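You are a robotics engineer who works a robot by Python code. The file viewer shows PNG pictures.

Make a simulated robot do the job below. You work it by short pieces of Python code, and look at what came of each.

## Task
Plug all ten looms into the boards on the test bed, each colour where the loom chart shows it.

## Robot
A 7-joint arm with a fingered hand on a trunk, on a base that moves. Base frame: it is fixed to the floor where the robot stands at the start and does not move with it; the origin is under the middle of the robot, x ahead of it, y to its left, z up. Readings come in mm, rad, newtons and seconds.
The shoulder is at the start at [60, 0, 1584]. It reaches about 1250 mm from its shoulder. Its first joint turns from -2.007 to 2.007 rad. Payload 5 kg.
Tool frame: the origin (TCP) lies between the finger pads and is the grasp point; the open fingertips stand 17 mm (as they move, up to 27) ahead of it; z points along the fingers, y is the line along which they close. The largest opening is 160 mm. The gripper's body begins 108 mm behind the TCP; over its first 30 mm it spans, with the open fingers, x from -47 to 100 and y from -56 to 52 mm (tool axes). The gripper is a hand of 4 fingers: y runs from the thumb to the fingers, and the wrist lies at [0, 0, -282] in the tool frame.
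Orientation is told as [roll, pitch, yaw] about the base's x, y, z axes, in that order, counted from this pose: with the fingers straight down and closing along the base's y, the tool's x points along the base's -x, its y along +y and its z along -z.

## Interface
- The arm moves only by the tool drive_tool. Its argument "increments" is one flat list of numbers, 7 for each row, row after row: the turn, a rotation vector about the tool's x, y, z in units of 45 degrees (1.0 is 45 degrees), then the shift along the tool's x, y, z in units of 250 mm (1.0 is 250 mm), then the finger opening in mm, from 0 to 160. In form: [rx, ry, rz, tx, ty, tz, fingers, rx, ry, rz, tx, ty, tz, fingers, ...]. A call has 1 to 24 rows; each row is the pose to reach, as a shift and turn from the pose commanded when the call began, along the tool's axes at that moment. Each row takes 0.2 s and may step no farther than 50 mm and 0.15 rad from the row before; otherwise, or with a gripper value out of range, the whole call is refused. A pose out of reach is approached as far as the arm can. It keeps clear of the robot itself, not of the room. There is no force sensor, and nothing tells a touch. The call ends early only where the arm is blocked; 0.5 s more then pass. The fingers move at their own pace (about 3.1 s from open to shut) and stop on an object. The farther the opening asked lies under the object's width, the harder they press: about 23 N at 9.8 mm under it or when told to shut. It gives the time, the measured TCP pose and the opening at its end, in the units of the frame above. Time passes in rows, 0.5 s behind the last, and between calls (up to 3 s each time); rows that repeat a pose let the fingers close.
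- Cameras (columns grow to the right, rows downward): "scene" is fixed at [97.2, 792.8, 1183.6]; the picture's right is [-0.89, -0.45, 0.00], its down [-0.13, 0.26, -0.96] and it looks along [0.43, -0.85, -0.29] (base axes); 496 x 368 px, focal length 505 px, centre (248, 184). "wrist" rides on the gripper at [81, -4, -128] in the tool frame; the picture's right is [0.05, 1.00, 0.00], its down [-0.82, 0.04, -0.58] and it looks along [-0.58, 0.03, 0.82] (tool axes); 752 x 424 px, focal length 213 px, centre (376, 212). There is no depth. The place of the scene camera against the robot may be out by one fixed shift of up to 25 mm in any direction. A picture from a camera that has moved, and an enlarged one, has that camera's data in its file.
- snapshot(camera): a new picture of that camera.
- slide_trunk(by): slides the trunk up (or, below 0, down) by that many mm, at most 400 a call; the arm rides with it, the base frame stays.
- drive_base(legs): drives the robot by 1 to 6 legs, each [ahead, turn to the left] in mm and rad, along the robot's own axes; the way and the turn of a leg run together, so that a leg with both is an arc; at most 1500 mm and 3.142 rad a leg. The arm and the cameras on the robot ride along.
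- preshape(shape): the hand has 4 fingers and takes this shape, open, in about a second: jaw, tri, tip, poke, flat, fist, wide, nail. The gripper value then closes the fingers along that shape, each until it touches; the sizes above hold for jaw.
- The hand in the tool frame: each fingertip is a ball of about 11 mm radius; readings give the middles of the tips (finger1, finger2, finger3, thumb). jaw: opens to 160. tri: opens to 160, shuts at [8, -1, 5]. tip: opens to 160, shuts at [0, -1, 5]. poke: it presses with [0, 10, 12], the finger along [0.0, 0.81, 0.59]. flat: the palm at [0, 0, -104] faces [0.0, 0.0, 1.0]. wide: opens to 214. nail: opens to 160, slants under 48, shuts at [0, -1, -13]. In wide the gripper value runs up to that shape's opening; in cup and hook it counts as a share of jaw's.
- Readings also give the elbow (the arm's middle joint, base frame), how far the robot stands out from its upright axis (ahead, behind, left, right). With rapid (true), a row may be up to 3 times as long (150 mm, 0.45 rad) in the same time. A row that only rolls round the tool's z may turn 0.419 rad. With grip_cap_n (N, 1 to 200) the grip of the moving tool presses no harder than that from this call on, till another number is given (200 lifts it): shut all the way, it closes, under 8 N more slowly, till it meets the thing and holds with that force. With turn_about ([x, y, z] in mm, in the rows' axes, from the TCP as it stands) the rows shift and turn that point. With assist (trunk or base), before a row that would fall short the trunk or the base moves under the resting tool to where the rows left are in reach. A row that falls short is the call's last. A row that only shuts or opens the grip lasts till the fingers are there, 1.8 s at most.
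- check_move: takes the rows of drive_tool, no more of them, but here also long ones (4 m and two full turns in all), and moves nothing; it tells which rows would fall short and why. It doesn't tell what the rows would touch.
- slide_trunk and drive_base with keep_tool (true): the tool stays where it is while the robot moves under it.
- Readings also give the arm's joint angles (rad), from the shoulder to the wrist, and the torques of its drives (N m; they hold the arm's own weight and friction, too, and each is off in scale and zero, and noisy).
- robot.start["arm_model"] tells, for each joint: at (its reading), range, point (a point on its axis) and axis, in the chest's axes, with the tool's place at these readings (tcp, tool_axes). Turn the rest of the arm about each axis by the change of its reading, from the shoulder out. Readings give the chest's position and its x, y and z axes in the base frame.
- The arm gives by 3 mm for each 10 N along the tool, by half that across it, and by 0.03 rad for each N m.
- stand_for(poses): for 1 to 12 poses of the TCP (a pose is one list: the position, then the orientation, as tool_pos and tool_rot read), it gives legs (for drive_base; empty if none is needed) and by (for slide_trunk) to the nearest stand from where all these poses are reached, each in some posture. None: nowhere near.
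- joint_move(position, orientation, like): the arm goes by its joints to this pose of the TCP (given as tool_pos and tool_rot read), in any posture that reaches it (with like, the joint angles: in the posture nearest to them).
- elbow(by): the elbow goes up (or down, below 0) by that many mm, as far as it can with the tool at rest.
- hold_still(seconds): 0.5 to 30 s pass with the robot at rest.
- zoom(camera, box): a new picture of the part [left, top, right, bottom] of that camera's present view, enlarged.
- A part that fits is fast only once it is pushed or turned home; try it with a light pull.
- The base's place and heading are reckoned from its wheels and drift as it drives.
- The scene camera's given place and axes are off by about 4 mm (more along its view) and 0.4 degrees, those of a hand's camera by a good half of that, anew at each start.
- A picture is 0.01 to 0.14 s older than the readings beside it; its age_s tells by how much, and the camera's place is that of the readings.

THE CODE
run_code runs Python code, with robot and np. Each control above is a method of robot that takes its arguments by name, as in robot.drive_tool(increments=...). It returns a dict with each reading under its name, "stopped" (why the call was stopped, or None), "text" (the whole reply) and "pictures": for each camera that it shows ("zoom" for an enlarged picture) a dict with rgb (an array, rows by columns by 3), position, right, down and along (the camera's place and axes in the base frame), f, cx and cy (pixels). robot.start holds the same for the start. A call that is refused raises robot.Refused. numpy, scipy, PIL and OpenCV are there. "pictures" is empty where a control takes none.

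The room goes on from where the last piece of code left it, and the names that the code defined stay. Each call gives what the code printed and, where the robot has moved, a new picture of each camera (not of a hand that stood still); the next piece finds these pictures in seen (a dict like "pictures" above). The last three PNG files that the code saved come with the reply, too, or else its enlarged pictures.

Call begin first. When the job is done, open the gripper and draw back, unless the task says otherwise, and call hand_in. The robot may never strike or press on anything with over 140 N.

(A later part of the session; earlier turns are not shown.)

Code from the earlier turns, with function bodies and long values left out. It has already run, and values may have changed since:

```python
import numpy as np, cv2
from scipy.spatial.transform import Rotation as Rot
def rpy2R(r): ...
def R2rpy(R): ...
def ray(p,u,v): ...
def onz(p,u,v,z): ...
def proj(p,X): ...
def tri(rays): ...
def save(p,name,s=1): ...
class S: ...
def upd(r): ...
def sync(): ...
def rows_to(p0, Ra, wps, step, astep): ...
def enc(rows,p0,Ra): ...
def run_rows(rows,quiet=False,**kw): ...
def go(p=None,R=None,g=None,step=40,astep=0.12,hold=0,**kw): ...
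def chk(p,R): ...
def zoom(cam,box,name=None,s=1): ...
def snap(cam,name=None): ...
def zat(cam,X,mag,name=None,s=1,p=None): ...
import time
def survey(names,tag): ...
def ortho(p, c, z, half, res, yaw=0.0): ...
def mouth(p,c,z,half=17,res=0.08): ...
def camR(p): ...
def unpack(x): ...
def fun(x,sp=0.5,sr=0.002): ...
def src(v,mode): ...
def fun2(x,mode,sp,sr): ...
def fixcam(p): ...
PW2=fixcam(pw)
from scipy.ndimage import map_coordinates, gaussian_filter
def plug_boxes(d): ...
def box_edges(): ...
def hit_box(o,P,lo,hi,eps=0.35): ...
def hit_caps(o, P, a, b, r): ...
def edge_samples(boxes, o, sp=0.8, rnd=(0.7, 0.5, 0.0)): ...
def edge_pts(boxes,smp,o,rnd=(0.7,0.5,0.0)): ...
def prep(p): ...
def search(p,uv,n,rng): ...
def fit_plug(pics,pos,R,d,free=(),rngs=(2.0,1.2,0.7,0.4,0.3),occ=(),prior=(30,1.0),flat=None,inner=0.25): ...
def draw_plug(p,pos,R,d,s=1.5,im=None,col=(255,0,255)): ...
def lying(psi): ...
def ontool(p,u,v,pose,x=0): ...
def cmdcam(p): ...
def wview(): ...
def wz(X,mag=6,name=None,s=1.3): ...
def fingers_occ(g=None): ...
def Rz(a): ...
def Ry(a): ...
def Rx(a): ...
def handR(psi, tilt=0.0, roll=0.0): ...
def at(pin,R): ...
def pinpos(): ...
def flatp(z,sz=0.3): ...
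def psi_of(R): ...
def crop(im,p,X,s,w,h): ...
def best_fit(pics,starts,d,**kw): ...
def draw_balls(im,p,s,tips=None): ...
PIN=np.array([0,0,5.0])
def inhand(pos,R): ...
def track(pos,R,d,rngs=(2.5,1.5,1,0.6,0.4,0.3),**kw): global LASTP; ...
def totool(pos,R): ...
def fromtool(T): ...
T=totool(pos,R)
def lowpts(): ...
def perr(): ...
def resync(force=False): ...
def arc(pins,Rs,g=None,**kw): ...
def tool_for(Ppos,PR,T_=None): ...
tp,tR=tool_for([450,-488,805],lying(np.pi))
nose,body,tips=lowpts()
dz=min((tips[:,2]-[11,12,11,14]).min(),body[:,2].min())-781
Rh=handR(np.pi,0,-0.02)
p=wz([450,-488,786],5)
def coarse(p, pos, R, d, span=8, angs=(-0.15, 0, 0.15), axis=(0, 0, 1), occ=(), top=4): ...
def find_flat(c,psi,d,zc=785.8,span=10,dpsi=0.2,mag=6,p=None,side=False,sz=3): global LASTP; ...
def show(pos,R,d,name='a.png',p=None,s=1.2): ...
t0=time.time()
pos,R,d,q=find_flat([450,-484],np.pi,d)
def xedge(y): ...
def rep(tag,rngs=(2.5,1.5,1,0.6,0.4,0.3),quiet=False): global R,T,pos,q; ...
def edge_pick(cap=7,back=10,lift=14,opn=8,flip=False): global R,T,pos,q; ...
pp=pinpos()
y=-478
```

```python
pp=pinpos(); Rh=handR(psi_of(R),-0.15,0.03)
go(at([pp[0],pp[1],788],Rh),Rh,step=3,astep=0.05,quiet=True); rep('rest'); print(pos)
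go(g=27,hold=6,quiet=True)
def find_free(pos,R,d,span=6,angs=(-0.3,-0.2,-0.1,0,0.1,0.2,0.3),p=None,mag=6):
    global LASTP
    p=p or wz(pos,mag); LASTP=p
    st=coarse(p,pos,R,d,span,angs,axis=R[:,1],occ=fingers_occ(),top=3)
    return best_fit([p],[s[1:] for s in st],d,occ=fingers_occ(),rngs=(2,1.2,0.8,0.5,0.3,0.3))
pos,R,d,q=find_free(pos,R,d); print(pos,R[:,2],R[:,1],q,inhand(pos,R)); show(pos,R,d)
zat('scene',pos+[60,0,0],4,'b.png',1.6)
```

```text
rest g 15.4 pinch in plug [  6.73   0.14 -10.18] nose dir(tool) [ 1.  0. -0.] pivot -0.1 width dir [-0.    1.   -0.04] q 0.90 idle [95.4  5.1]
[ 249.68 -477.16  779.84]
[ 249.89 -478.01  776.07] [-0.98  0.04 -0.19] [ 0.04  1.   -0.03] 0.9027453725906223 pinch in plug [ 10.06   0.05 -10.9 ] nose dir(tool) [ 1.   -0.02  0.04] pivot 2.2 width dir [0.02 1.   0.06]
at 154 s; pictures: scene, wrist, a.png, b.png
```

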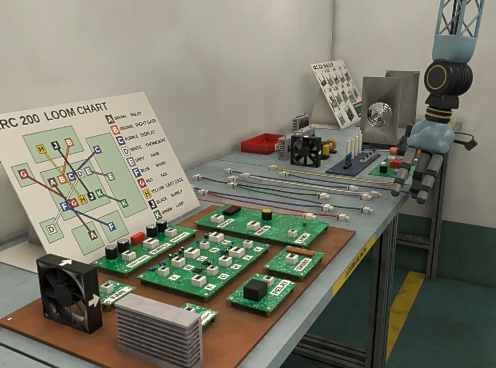

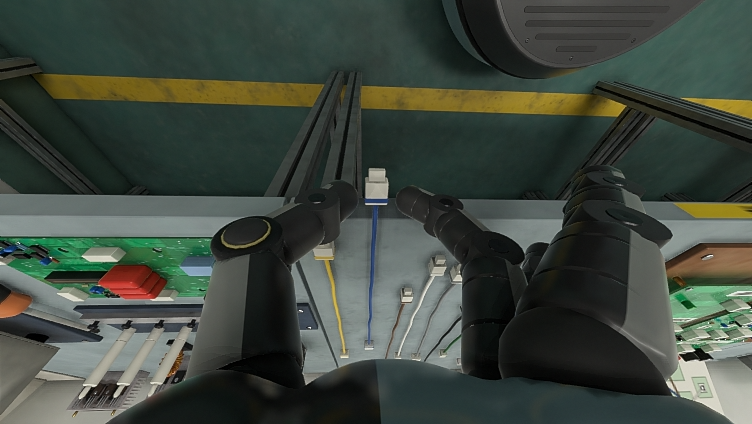

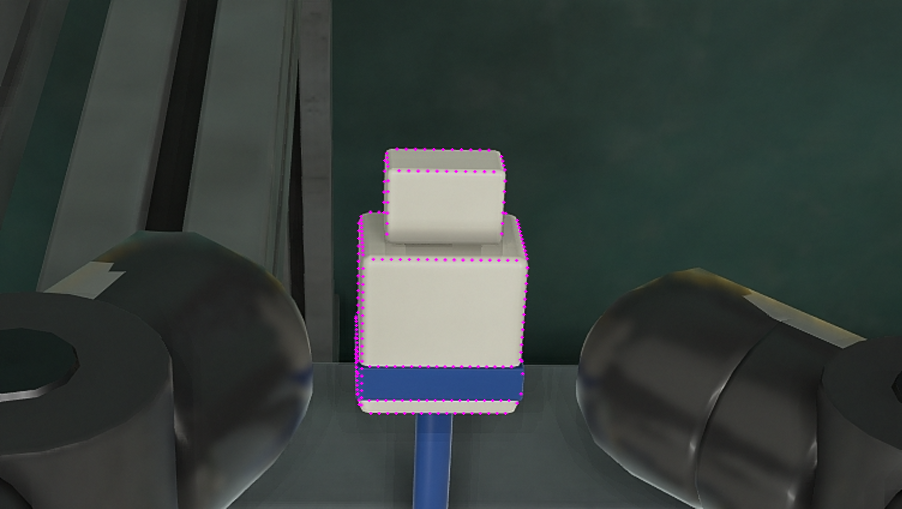

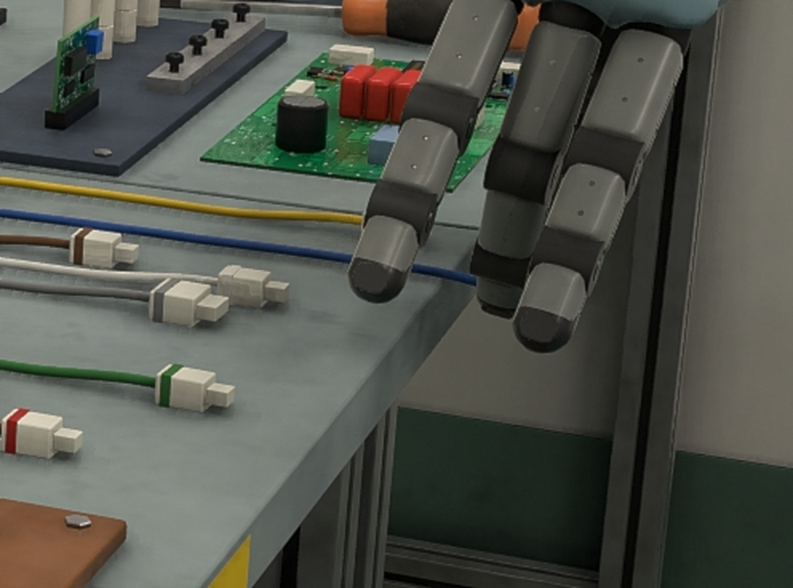

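```python
def grasp_R(R,piv,sgn=1):
    # tool y along the plug's width; nose at angle piv from tool x toward tool z
    y=R[:,1]*sgn; n=R[:,2]; t=np.cross(n,y)   # tool z when piv=0
    x=n*np.cos(piv)-t*np.sin(piv); z=n*np.sin(piv)+t*np.cos(piv)
    return np.stack([x,y,z],1)
Rh=grasp_R(R,np.radians(14)); print(R2rpy(Rh), np.linalg.det(Rh))
pin=pos-11.5*R[:,2]
go(at(pin,Rh),Rh,step=3,astep=0.06,quiet=True)
pos,R,d,q=find_free(pos,R,d,span=3,angs=(0,)); print(inhand(pos,R),q)
pin=pos-11.5*R[:,2]; go(at(pin,Rh),Rh,step=3,quiet=True)
go(g=0,hold=5,grip_cap_n=8,quiet=True); T=totool(pos,R); rep('closed'); print(S.r['fingertips'],perr())
go(S.cp+[0,0,40],step=8); rep('lift'); show(pos,R,d)
```

```text
[-0.03  0.06 -0.05] 0.9999999999999933
pinch in plug [ -0.45   0.42 -11.2 ] nose dir(tool) [ 0.97 -0.    0.25] pivot 14.4 width dir [ 0.  1. -0.] 0.8501162548612132
closed g 14.0 pinch in plug [  0.43  -0.22 -11.33] nose dir(tool) [0.97 0.   0.24] pivot 14.0 width dir [-0.01  1.    0.04] q 0.86 idle [99.6  2.9]
[[30.4, 99.6, 2.9], [0.2, 15.5, 6.0], [-30.2, 116.3, -6.3], [0.0, -20.2, 3.8]] (array([-0.65,  2.43,  0.86]), array([ 0.01, -0.  , -0.  ]))
t 159.1 pos [ 261.2 -476.8  824.8] err [-0.45  1.93  1.06] rpy [-0.026, 0.054, -0.049] g 14.0
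lift g 14.0 pinch in plug [  0.51  -0.22 -11.31] nose dir(tool) [0.97 0.   0.23] pivot 13.6 width dir [-0.01  1.    0.04] q 0.87 idle [99.3  2.9]
at 159 s; pictures: scene, wrist, a.png
```

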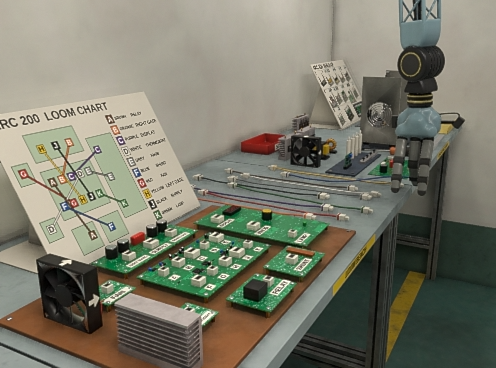

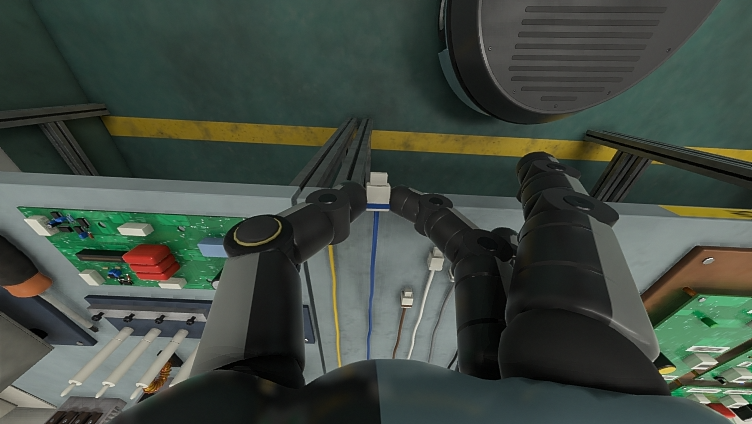

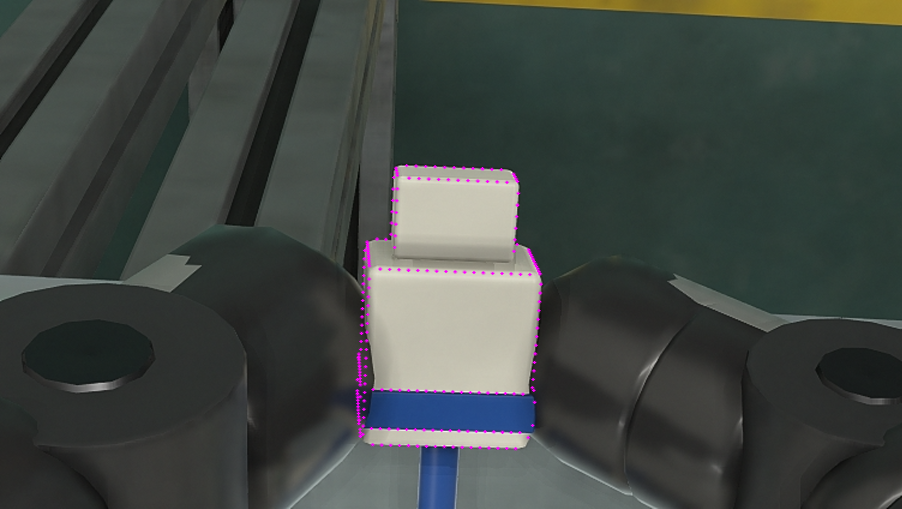

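```python
Rh=handR(np.pi,0,0)
go(at([330,-478,950],Rh),Rh,step=20,quiet=True)
go(at([450,-478,1080],Rh),Rh,step=20,quiet=True)
go(at([470,-460,1150],Rh),Rh,step=20,hold=5); rep('high')
zat('scene',pinpos()+[60,0,-170],2,'b.png',1.6)
print(S.r['text'])
```

```text
t 166.2 pos [ 468.1 -459.8 1154.4] err [-1.9  0.2 -0.6] rpy [0.004, -0.001, -0.008] g 14.0
high g 14.0 pinch in plug [  0.61  -0.24 -11.27] nose dir(tool) [0.98 0.   0.2 ] pivot 11.7 width dir [-0.01  1.    0.05] q 0.68 idle [99.3  2.9]
time: 166.2
tool_pos: [468.1, -459.8, 1154.4]
tool_rot: [0.004, -0.001, -0.008]
grip_width: 14.0
shape: tip
fingertips: [[29.4, 99.3, 2.9], [0.2, 15.5, 6.0], [-29.8, 97.1, 4.9], [0.0, -20.2, 3.8]]
joint angles: [1.026, 0.969, 0.223, 1.874, -0.536, 0.358, -1.955]
joint torques: [1.16, -41.43, 5.2, -4.62, -0.37, -0.22, 0.76]
elbow: [295.2, -366.0, 1856.1]
joints allow a turn about the tool's z of: [6.283, -1.571]
trunk travel left (down, up): [-963.0, 27.0]
robot x, y, heading: [0.2, 0.7, -0.003]
stands out: [532.0, 310.0, 350.0, 536.0]
chest position: [0.6, -1.4, 1607.3]
chest axes: [[1.0, 0.0, -0.0001], [0.0, 1.0, 0.0002], [0.0001, -0.0002, 1.0]]
at 168 s; pictures: scene, wrist, b.png
```

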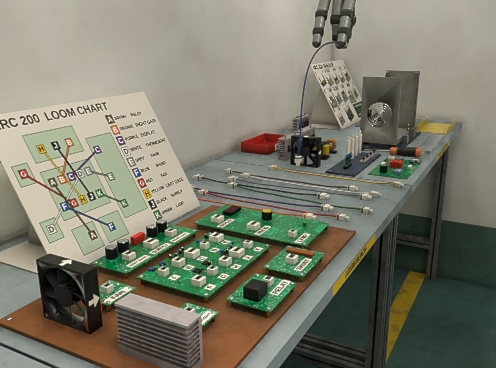

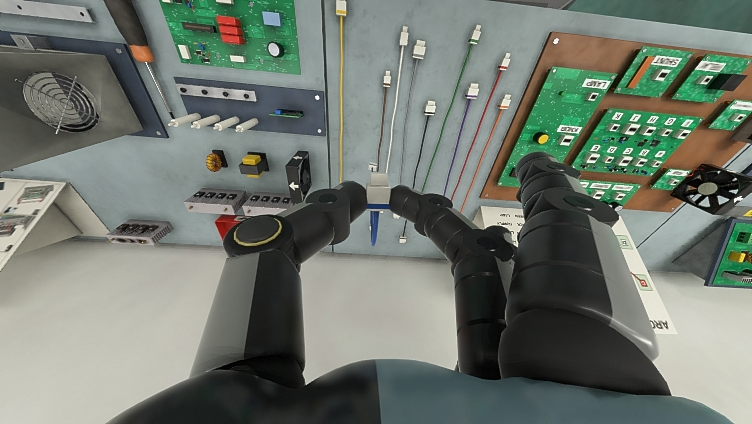

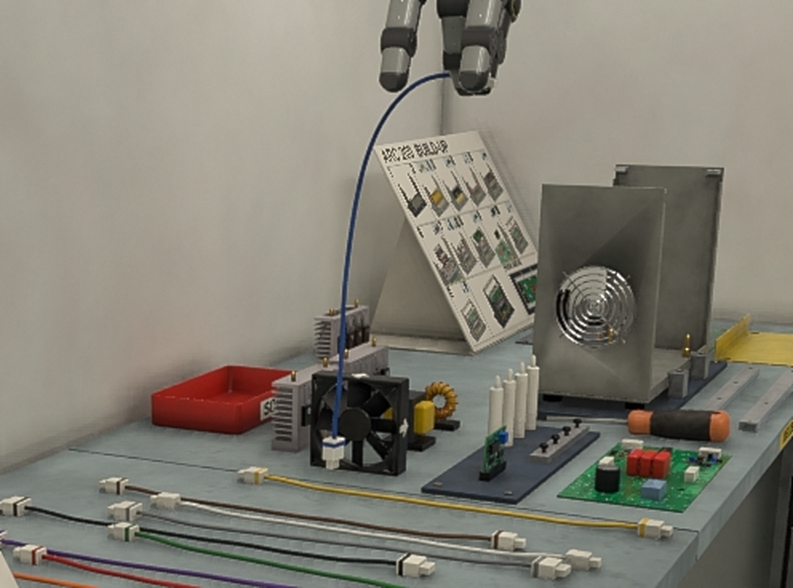

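```python
ps0=snap('scene'); pw=cmdcam(snap('wrist'))
X,res=tri([ray(pw,374,167),ray(ps0,293,147)]); print(X,res, X-pinpos())
ims=[]
for k in range(4):
    p=zat('scene',X,6,p=ps0); u,v=proj(p,X).astype(int); ims.append(p['rgb'][v-70:v+70,u-50:u+50]); upd(robot.hold_still(seconds=0.5))
save(np.hstack(ims),'a.png',2.5)
B1=wz([335,-150,788],6)
Rh=handR(np.pi/2-0.038,0,0); print(chk(at([420,-400,1150],Rh),Rh))
go(at([420,-400,1150],Rh),Rh,step=15,astep=0.08,hold=3); print(S.r['joint angles'])
B2=wz([335,-150,788],6)
save(np.hstack([B1['rgb'],B2['rgb']]),'b.png')
```

```text
[ 579.14 -454.77  873.64] [14.579201638803207, 14.579201638803026] [ 109.14    5.23 -276.36]
every row is in reach
fingertips at the last pose, as now bent (base frame): [[519.0, -374.0, 1152.0], [435.0, -401.0, 1149.0], [515.0, -434.0, 1151.0], [400.0, -399.0, 1151.0]]
t 174.9 pos [ 419.9 -399.6 1154.2] err [-0.1  0.4 -0.8] rpy [0.002, -0.001, -1.609] g 14.0
[0.813, 0.902, -0.03, 2.073, 0.148, 0.166, -0.941]
at 176 s; pictures: scene, wrist, a.png, b.png
```

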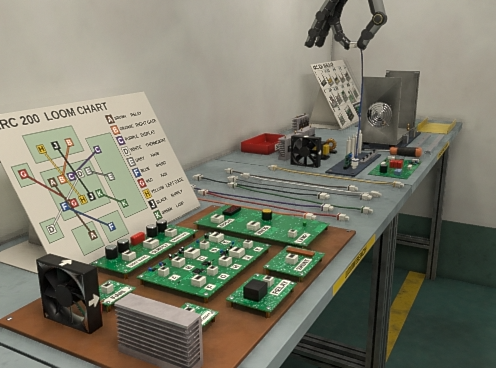

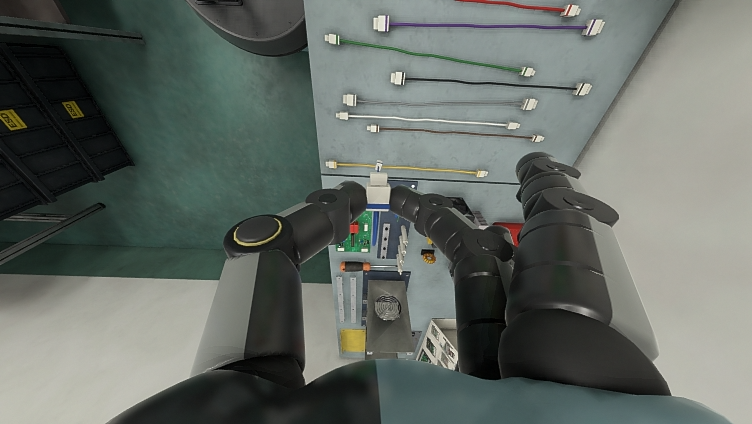

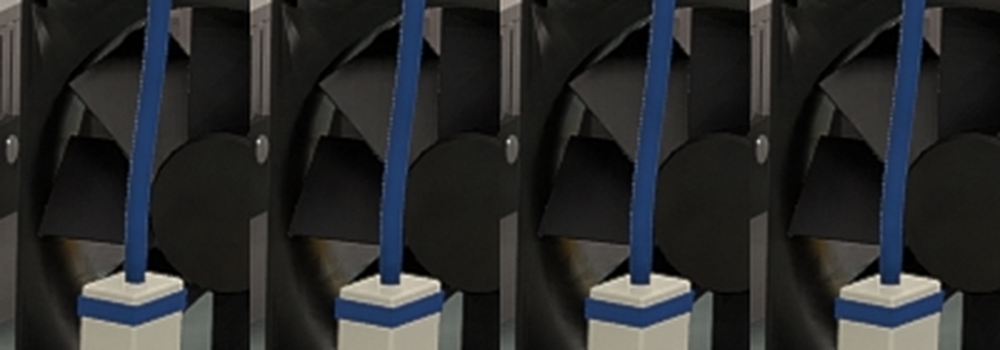

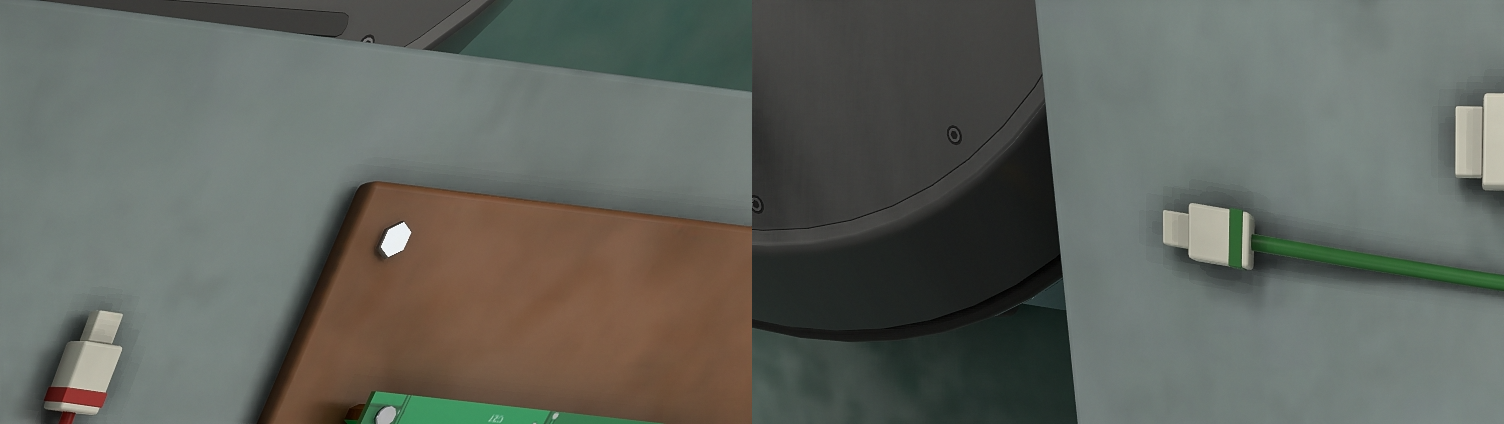

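```python
PSI=np.pi/2-0.038
b0=onz(B1,351,196,780); o,dd=ray(B1,370,184); tt=((b0-o)[:2]@dd[:2])/(dd[:2]@dd[:2]); print(b0,o+dd*tt)
Rh=handR(PSI,0,0)
go(at([400,-385,1105],Rh),Rh,step=12,quiet=True)
go(at([380,-310,1040],Rh),Rh,step=12,quiet=True)
go(at([360,-240,950],Rh),Rh,step=12,quiet=True)
go(at([350,-190,850],Rh),Rh,step=12,hold=2); rep('above')
B2=wz([340,-157,786],6,'a.png',1.2)
```

```text
[ 330.94 -154.51  780.  ] [ 328.83 -154.92  787.4 ]
t 186.0 pos [ 350.6 -189.8  854.7] err [ 0.6  0.2 -0.3] rpy [0.002, -0.001, -1.609] g 14.0
above g 14.0 pinch in plug [ 6.76 -0.68 -9.01] nose dir(tool) [0.96 0.01 0.27] pivot 15.6 width dir [-0.03  1.    0.06] q 0.74 idle [99.3  2.9]
at 186 s; pictures: scene, wrist, a.png
```

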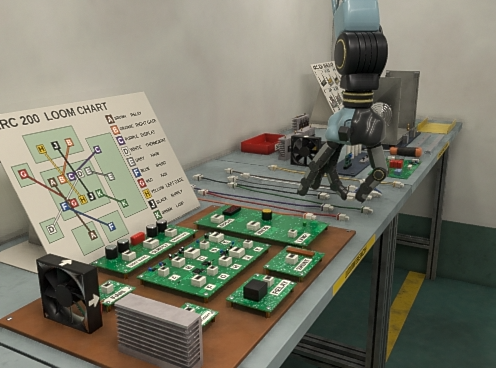

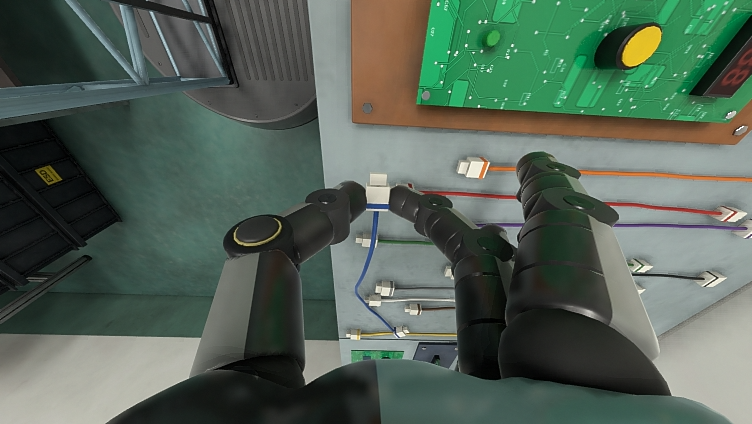

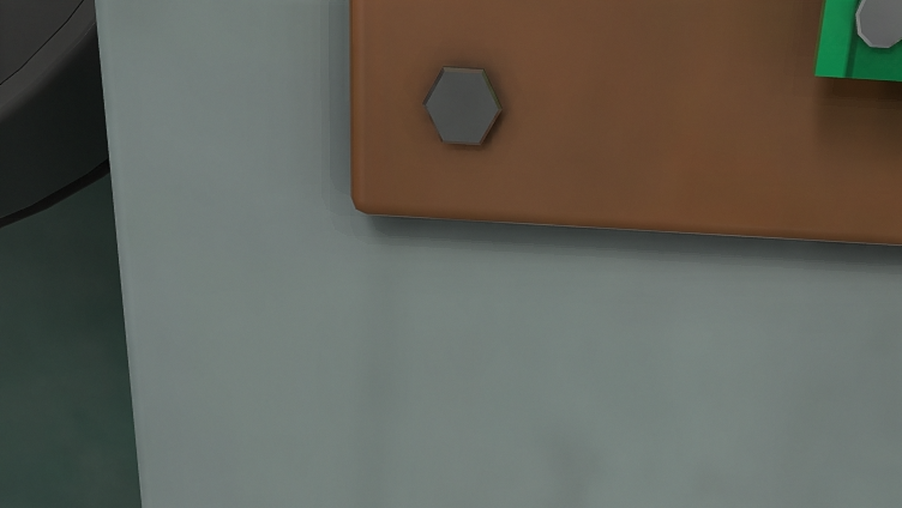

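```python
e1=onz(B2,380/1.2,215/1.2,787); e2=onz(B2,900/1.2,245/1.2,787); print(e1,e2)
im1=crop(draw_plug(LASTP,pos,R,d,1.5),LASTP,pos,1.5,450,500)
def from_pinch(pp,piv,tw=0.0):
    # plug pose in the tool frame from the pinch point in the plug frame and the pivot angle
    n=np.array([np.cos(piv),0,np.sin(piv)]);y=np.array([0,1.,0]);Rr=np.stack([np.cross(y,n),y,n],1)@Rz(tw)
    return PIN-Rr@np.array(pp),Rr
T=from_pinch([0.5,-0.2,-11.3],np.radians(13),-0.04); rep('refit',rngs=(1.5,1,0.6,0.4,0.3))
im2=crop(draw_plug(LASTP,pos,R,d,1.5),LASTP,pos,1.5,450,500)
save(np.hstack([im1,im2]),'a.png')
```

```text
[ 331.6  -152.44  787.  ] [ 393.98 -154.81  787.  ]
refit g 14.0 pinch in plug [ 6.59 -0.29 -9.07] nose dir(tool) [ 0.96 -0.03  0.27] pivot 15.8 width dir [ 0.05  1.   -0.06] q 0.62 idle [99.3  2.9]
at 186 s; pictures: a.png
```

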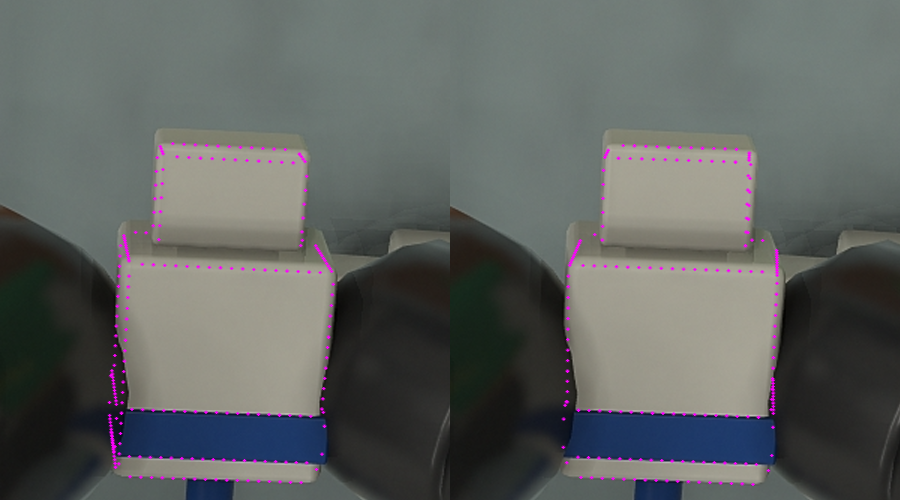

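```python
open('/workdir/runs/start0/h9.py','w').write('''
def prep(p):
    if 'fl' not in p:
        a=p['rgb'].astype(np.float32); r,g,b=a[...,0],a[...,1],a[...,2]
        p['fl']=np.stack([gaussian_filter((r+g+b)/3*1.4,0.8),gaussian_filter(3.0*(r-g),1.2),gaussian_filter(2.5*((r+g)/2-b),1.2)],-1)
    return p['fl']
def from_pinch(pp,piv,tw=0.0):
    n=np.array([np.cos(piv),0,np.sin(piv)]);y=np.array([0,1.,0]);Rr=np.stack([np.cross(y,n),y,n],1)@Rz(tw)
    return PIN-Rr@np.array(pp),Rr
def pinch_in(T_): return T_[1].T@(PIN-T_[0])
def pivot_of(T_): return np.arctan2(T_[1][2,2],T_[1][0,2])
def rep(tag,quiet=False,dp=0.0,sig=0.5,extra=()):
    global T,pos,R,q,LASTP
    P0,R0_=fromtool(T); ax=S.cR[:,1]; pp=pinpos(); pi0=pinch_in(T)
    p=wz(P0,6); LASTP=p; occ=fingers_occ(); pics=[p]+list(extra)
    pri=lambda p_,R_:(R_.T@(pp-p_)-pi0)/sig
    def st(a):
        Q=Rot.from_rotvec(-ax*a).as_matrix(); return pp+Q@(P0-pp),Q@R0_
    best=None
    tries=[(dp,(0.7,0.5,0.3,0.3)),(dp,(1.5,1,0.6,0.4,0.3))]+([(dp/2,(1.5,1,0.6,0.4,0.3)),(0,(1,0.6,0.4,0.3))] if dp else [])+[(dp+a,(1.2,0.8,0.5,0.3,0.3)) for a in (-0.1,0.1,-0.2,0.2,-0.35,0.35)]
    for k,(a,rg) in enumerate(tries):
        b=fit_plug(pics,*st(a),d,rngs=rg,occ=occ,flat=pri)
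        if best is None or b[3]>best[3]: best=b
        if best[3]>0.8 or (k>=3 and best[3]>0.7): break
    pos,R,d_,q=best
    T=totool(pos,R); f=np.array(S.r['fingertips'])
    if not quiet: print(tag,'g',S.g,'pin',pinch_in(T),'piv %.1f'%np.degrees(pivot_of(T)),'wdir',T[1][:,1],'q %.2f'%q,'idle',f[0][1:],f[2][1:])
    return q
''')
exec(open('/workdir/runs/start0/h9.py').read())
T=from_pinch([0.5,-0.2,-11.3],np.radians(12),-0.04); rep('refit')
save(crop(draw_plug(LASTP,pos,R,d,1.5),LASTP,pos,1.5,450,500),'a.png')
```

```text
refit g 14.0 pin [  0.66  -0.02 -11.27] piv 12.0 wdir [-0.    1.    0.02] q 0.74 idle [99.3  2.9] [93.4  5.3]
at 186 s; pictures: a.png
```

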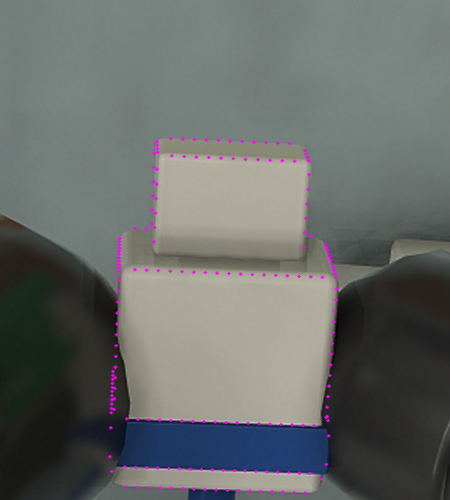

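```python
WN=np.array([np.cos(PSI),np.sin(PSI),0]); W0=np.array([352,-152.44-0.038*(352-331.6),0])
def wall_pin(th,zc,push=0.0):
    pi_=pinch_in(T); Lp=8-pi_[2]; h=2.9-pi_[0]
    return W0-WN*(Lp*np.cos(th)+h*np.sin(th)-push)+np.array([0,0,zc+Lp*np.sin(th)-h*np.cos(th)])
th=np.radians(42); be=th-pivot_of(T); Rh=handR(PSI,-be,0.04)
pn=wall_pin(th,785.5,-3); print(pn,chk(at(pn,Rh),Rh))
go(at(pn+[0,0,25],Rh),Rh,step=10,astep=0.08,grip_cap_n=5,hold=2); rep('tilted')
go(at(pn+[0,0,3],Rh),Rh,step=5); rep('near'); print(S.r['joint torques'],S.r['joint angles'])
im=draw_plug(LASTP,pos,R,d,1.3)
for zz in (780,788):
    for s_ in np.arange(-25,25,1.5):
        u,v=proj(LASTP,W0+[s_,-0.038*s_,zz])*1.3; cv2.circle(im,(int(u),int(v)),1,(0,255,255),-1)
save(im,'a.png'); zat('scene',pos+[0,0,15],6,'b.png',1.8)
```

```text
[ 351.29 -172.02  796.73] every row is in reach
fingertips at the last pose, as now bent (base frame): [[453.0, -148.0, 788.0], [368.0, -172.0, 797.0], [444.0, -201.0, 816.0], [333.0, -170.0, 797.0]]
t 188.3 pos [ 352.5 -168.5  827.3] err [1.29 1.02 1.24] rpy [0.053, -0.523, -1.642] g 12.4
tilted g 12.4 pin [  1.21  -0.15 -11.5 ] piv 10.6 wdir [-0.01  1.    0.03] q 0.75 idle [99.3  2.9] [98.6  2.2]
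t 189.7 pos [ 353.1 -170.1  807. ] err [ 1.89 -0.58  2.94] rpy [0.066, -0.517, -1.657] g 12.4
near g 12.4 pin [  1.32  -0.12 -11.48] piv 10.9 wdir [-0.01  1.    0.04] q 0.83 idle [101.    1.4] [100.    2.5]
[-2.11, -30.38, 5.36, 6.81, -1.35, 0.22, 0.15] [0.274, 1.756, 0.099, 1.925, 0.775, -0.908, -0.836]
at 190 s; pictures: scene, wrist, a.png, b.png
```

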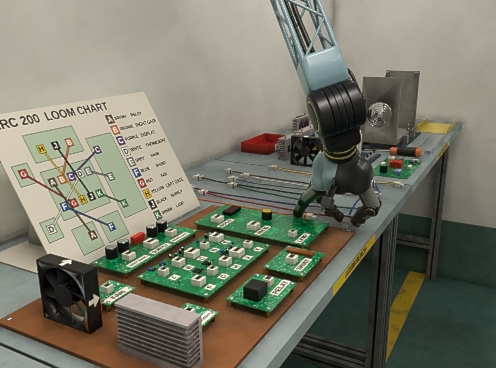

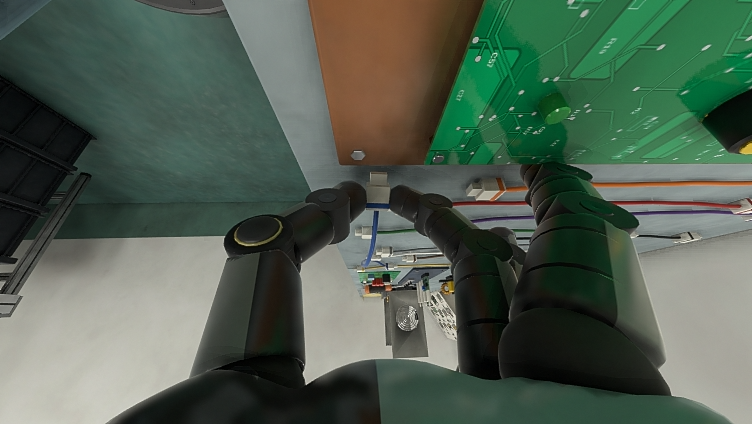

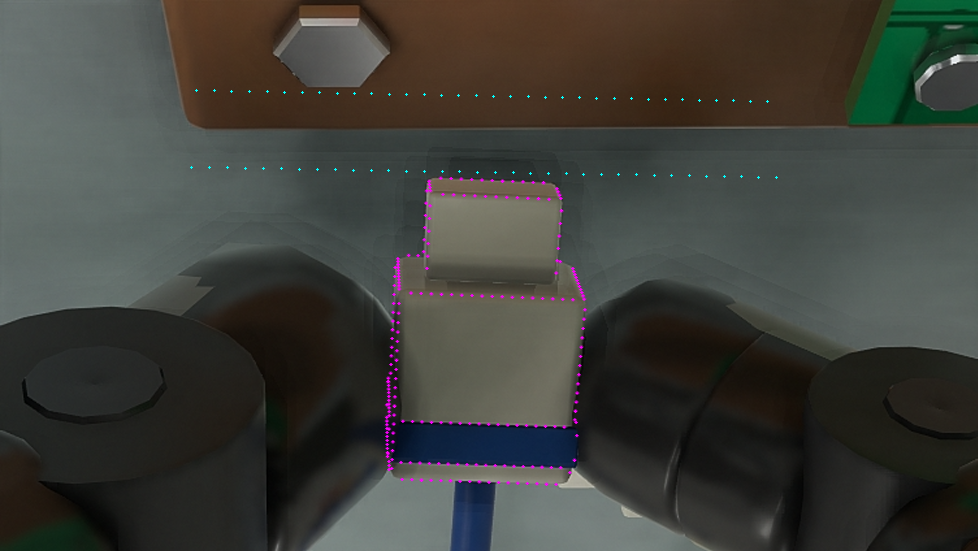

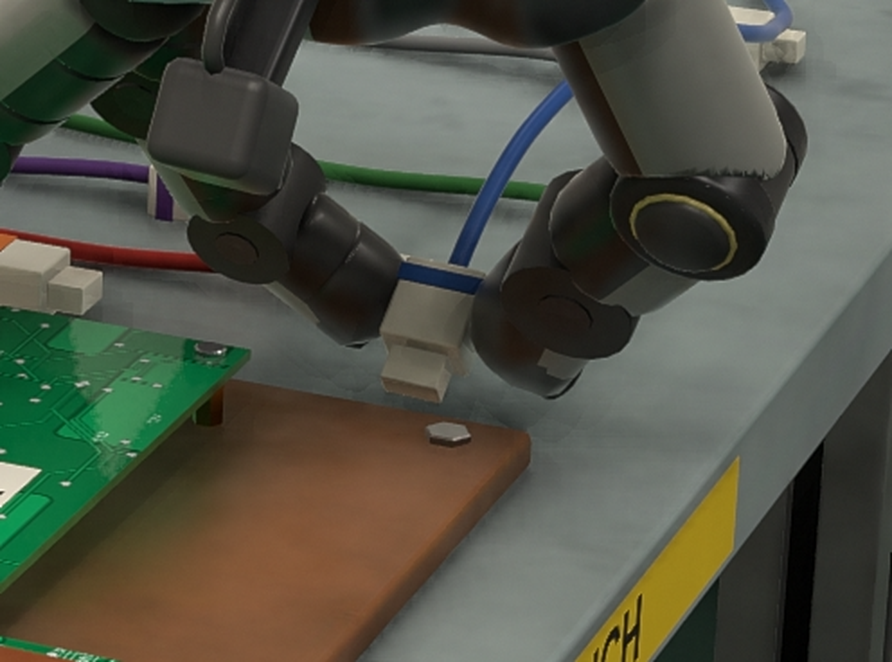

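```python
go(S.cp+[0,-8,25],step=8,grip_cap_n=7); resync()
Rh=handR(PSI,0,0)
go(at([360,-220,900],Rh),Rh,step=12,astep=0.08,quiet=True)
go(at([385,-330,1050],Rh),Rh,step=15,quiet=True)
go(at([400,-370,1160],Rh),Rh,step=15,hold=2); rep('high')
P0=-0.038
Rh=handR(P0,0,0); print(chk(at([400,-350,1160],Rh),Rh)); print(S.r['text'])
```

```text
t 190.9 pos [ 352.7 -176.1  827.8] err [ 1.49  1.42 -1.26] rpy [0.046, -0.517, -1.636] g 13.4
t 198.5 pos [ 398.8 -371.3 1164.9] err [-1.2 -1.3 -0.1] rpy [-0.001, 0.005, -1.61] g 11.3
high g 11.3 pin [  1.51  -0.22 -11.53] piv 9.6 wdir [-0.  1. -0.] q 0.77 idle [93.6  4.1] [94.6  4.7]
every row is in reach
fingertips at the last pose, as now bent (base frame): [[425.0, -445.0, 1161.0], [399.0, -366.0, 1159.0], [365.0, -444.0, 1160.0], [400.0, -331.0, 1160.0]]
time: 198.5
tool_pos: [398.8, -371.3, 1164.9]
tool_rot: [-0.001, 0.005, -1.61]
grip_width: 11.3
shape: tip
fingertips: [[30.1, 93.6, 4.1], [-0.6, 16.3, 6.0], [-29.7, 94.6, 4.7], [-0.5, -18.9, 5.1]]
joint angles: [0.817, 0.848, -0.016, 2.169, 0.115, 0.129, -0.902]
joint torques: [-0.47, -36.19, 0.72, -1.86, -0.41, -0.25, 0.67]
elbow: [333.8, -292.9, 1901.0]
joints allow a turn about the tool's z of: [5.061, -3.316]
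trunk travel left (down, up): [-958.0, 32.0]
robot x, y, heading: [0.2, 0.7, -0.003]
stands out: [508.0, 310.0, 350.0, 435.0]
chest position: [-0.6, -1.4, 1601.3]
chest axes: [[1.0, 0.0, -0.0002], [0.0, 1.0, 0.0002], [0.0002, -0.0002, 1.0]]
at 200 s; pictures: scene, wrist, 329_zoom.png
```

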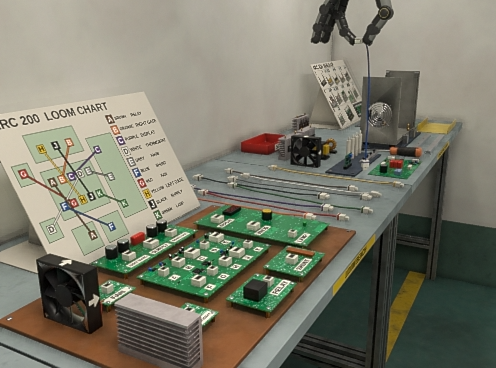

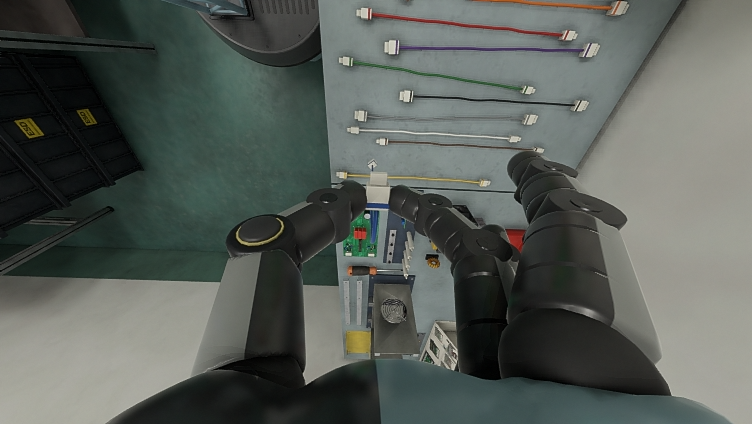

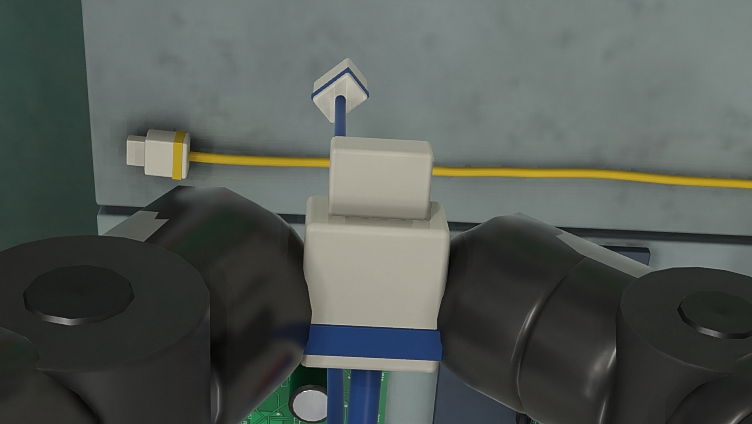

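```python
go(at([380,-360,1160],Rh),Rh,step=15,astep=0.08,hold=3,quiet=True)
ims=[]
for k in range(3):
    p=wz(pinpos()+S.cR@[-95,0,325],6); u,v=proj(p,pinpos()+S.cR@[-95,0,325]).astype(int); ims.append(p['rgb'][v-110:v+110,u-110:u+110]); upd(robot.hold_still(seconds=4))
save(np.hstack(ims),'a.png',1.5)
YS=-350
print(chk(at([xedge(YS)-25,YS,790],handR(P0,-0.45,0.23)),handR(P0,-0.45,0.23)))
go(at([275,YS,1150],Rh),Rh,step=15,hold=2,quiet=True)
go(at([265,YS,850],Rh),Rh,step=20,hold=2); rep('front'); print(S.r['joint angles'])
B2=wz([xedge(YS),YS,780],4,'b.png',1.2)
```

```text
every row is in reach
fingertips at the last pose, as now bent (base frame): [[290.0, -444.0, 799.0], [266.0, -366.0, 793.0], [236.0, -437.0, 824.0], [268.0, -331.0, 787.0]]
t 223.8 pos [ 264.9 -348.3  853.5] err [-0.1  1.7 -1.5] rpy [-0.006, 0.002, 3.095] g 12.0
front g 12.0 pin [  1.14  -1.02 -11.47] piv 7.4 wdir [-0.01  1.    0.08] q 0.84 idle [93.6  4.1] [94.6  4.7]
[1.304, 1.548, 0.215, 1.923, 0.593, -0.384, -0.239]
at 225 s; pictures: scene, wrist, a.png, b.png
```

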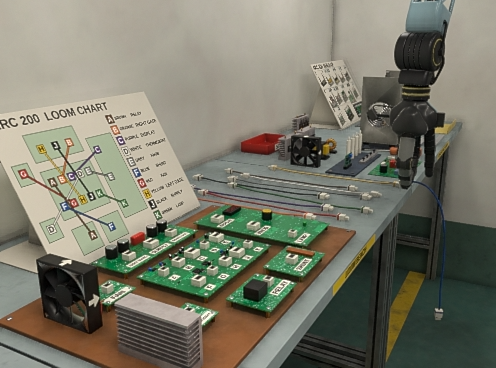

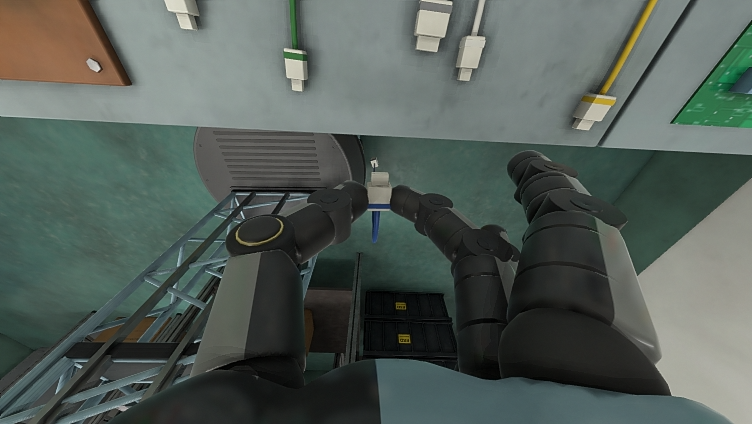

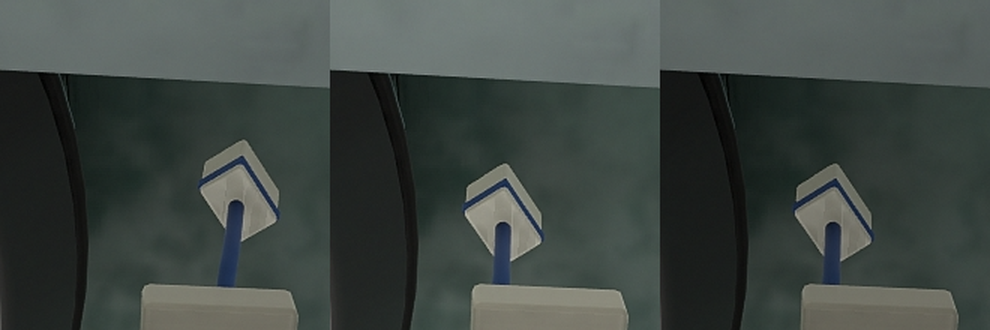

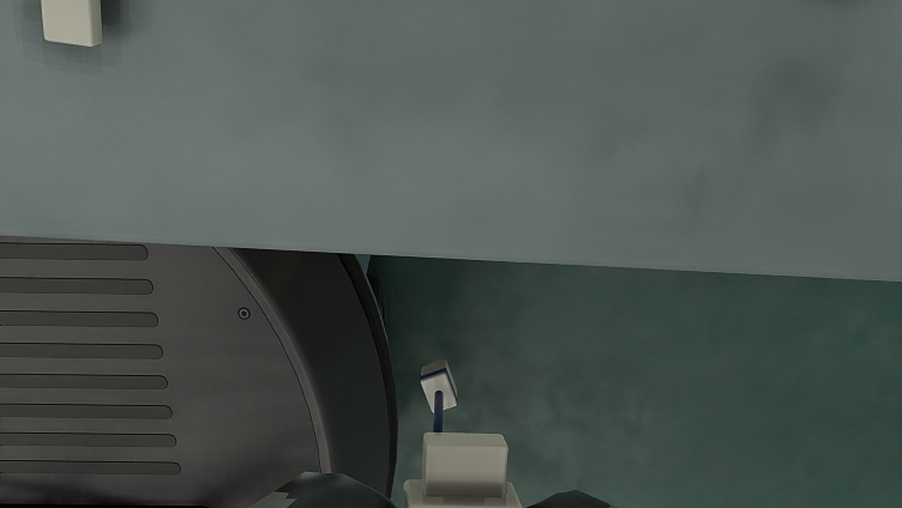

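```python
open('/workdir/runs/start0/h10.py','w').write('''
P0=-0.038; EN=np.array([np.cos(P0),np.sin(P0),0]); ED=np.array([-np.sin(P0),np.cos(P0),0])
def edge_ray(p,E0,half=22,rng=5):
    P=E0+np.linspace(-half,half,60)[:,None]*ED
    vis=np.ones(len(P),bool)
    for a,b,r in fingers_occ(): vis&=~hit_caps(p['position'],P,a,b,r+5)
    P=P[vis]; uv=proj(p,P); t=uv[-1]-uv[0]; t/=np.linalg.norm(t); n=np.tile([-t[1],t[0]],(len(P),1))
    sc=p['f']/((E0-p['position'])@p['along']); off,wt=search(p,uv,n,rng*sc)
    m=np.median(off[wt>0.3]); c=proj(p,E0)+n[0]*m
    return ray(p,*c),np.mean(np.abs(off-m)<3)
def edge_from(rs,E0):
    A=[];b=[]
    for o,dd in rs:
        nn=np.cross(dd,ED);nn/=np.linalg.norm(nn);A.append(nn);b.append(nn@o)
    A.append(ED);b.append(ED@E0)
    return np.linalg.lstsq(np.array(A),np.array(b),rcond=None)[0]
def face_pin(E,th,zc=-3.0,push=0.0):
    pi_=pinch_in(T); Lp=8-pi_[2]; h=2.9-pi_[0]
    return E-EN*(Lp*np.cos(th)+h*np.sin(th)-push)+np.array([0,0,zc+Lp*np.sin(th)-h*np.cos(th)])
def faceR(be): return handR(P0,-be,0.03+0.45*max(be,0))
''')
exec(open('/workdir/runs/start0/h10.py').read())
E0=np.array([xedge(YS),YS,780.]); r1,f1=edge_ray(B2,E0)
th=np.radians(38); be=th-pivot_of(T); Rh=faceR(be)
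pn=face_pin(E0,th,push=-12)+[0,0,8]
go(at(pn+[0,0,25],Rh),Rh,step=10,astep=0.08,quiet=True); go(at(pn,Rh),Rh,step=6,hold=1); rep('tilted')
B3=wz(E0,4); r2,f2=edge_ray(B3,E0); E=edge_from([r1,r2],E0); print(E,f1,f2)
im=draw_plug(B3,pos,R,d,1.3)
for s_ in np.arange(-25,25,1.5):
    u,v=proj(B3,E+s_*ED)*1.3; cv2.circle(im,(int(u),int(v)),1,(0,255,255),-1)
save(im,'a.png'); print(lowpts()[2])
```

```text
t 228.5 pos [ 266.3 -348.5  800.1] err [ 0.66 -0.63  0.36] rpy [0.311, -0.511, 2.947] g 12.1
tilted g 12.1 pin [  1.08  -0.23 -11.41] piv 6.8 wdir [-0.01  1.    0.05] q 0.95 idle [93.6  4.1] [94.1  5.6]
[ 289.93 -349.94  777.7 ] 1.0 1.0
[[ 285.81 -443.94  806.58]
 [ 261.78 -364.73  799.44]
 [ 233.82 -434.63  834.88]
 [ 264.45 -331.29  791.57]]
at 229 s; pictures: scene, wrist, a.png
```

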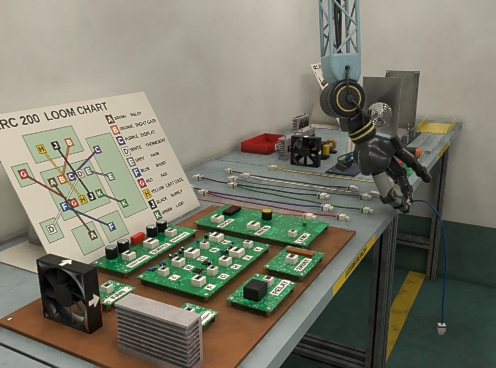

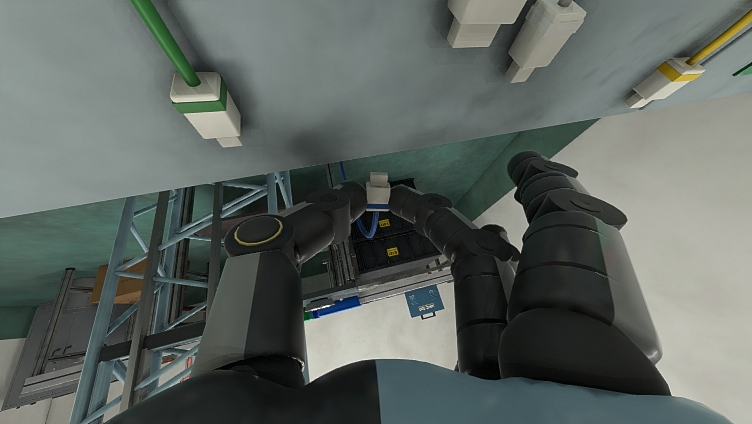

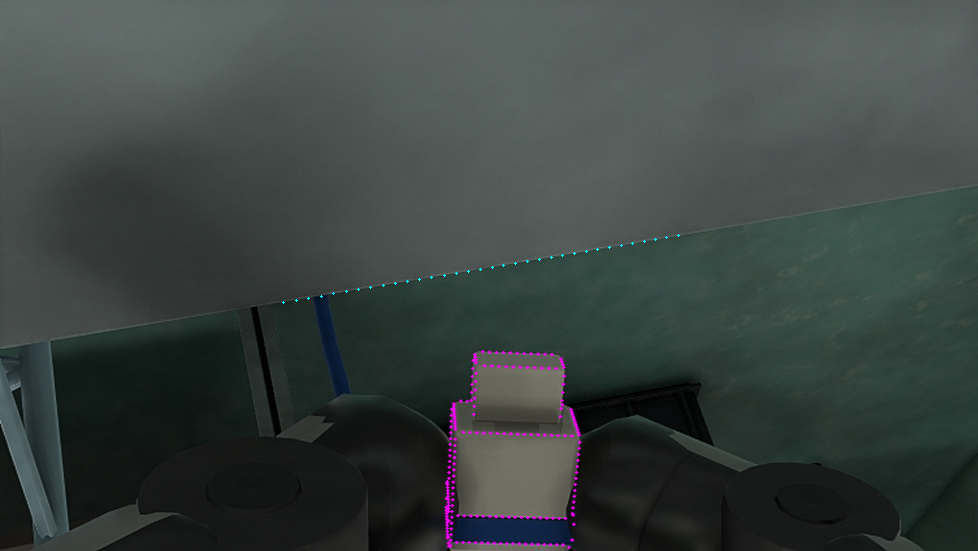

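```python
th0=th; be0=be
go(at(face_pin(E,th0,-2.5,-2),Rh),Rh,step=4,quiet=True); rep('start'); print(perr(),S.r['joint torques'])
def sched(s): return th0+(np.radians(90)-th0)*s, be0*(1-s)
for k in range(4):
    ss=np.linspace(k/4,(k+1)/4,6)[1:]
    arc([face_pin(E,sched(s)[0],-2.5,0.5) for s in ss],[faceR(sched(s)[1]) for s in ss],quiet=True)
    t_,b_=sched(ss[-1]); rep('seg%d want %.0f'%(k,np.degrees(t_-b_)),dp=t_-b_-pivot_of(T)); print('   ',perr()[0],S.r['joint torques'][4:])
    if q<0.5 or abs(pinch_in(T)[0])>4.5: break
show(pos,R,d); zat('scene',pos+[0,0,40],4,'b.png',1.6)
```

```text
start g 12.8 pin [  1.23  -0.21 -11.34] piv 6.6 wdir [-0.02  1.    0.05] q 0.78 idle [93.6  4.1] [94.1  5.6]
(array([-1.02,  1.69, -0.96]), array([ 0., -0.,  0.])) [-0.32, -39.5, 0.41, 2.37, -0.35, -1.48, 0.76]
seg0 want 28 g 13.3 pin [  1.29  -0.07 -10.98] piv 21.8 wdir [0.01 1.   0.04] q 0.67 idle [93.6  4.1] [94.1  5.6]
    [ 0.04  0.26 -0.38] [-0.48, -0.78, 0.71]
seg1 want 49 g 12.1 pin [  2.04  -0.25 -10.11] piv 42.5 wdir [0.01 1.   0.03] q 0.72 idle [93.6  4.1] [94.1  5.6]
    [0.38 0.12 0.88] [-0.55, -0.81, 0.68]
seg2 want 69 g 11.8 pin [ 3.07 -0.14 -9.58] piv 59.2 wdir [0.02 1.   0.02] q 0.68 idle [93.6  4.1] [94.1  5.6]
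    [-1.51 -0.65 -0.78] [-0.95, -0.34, 0.69]
seg3 want 90 g 10.2 pin [ 3.34  0.13 -9.9 ] piv 63.0 wdir [0.   1.   0.04] q 0.78 idle [93.6  4.1] [94.1  5.6]
    [-7.3  -1.28 -1.08] [-2.52, 0.67, 1.09]
at 243 s; pictures: scene, wrist, a.png, b.png
```

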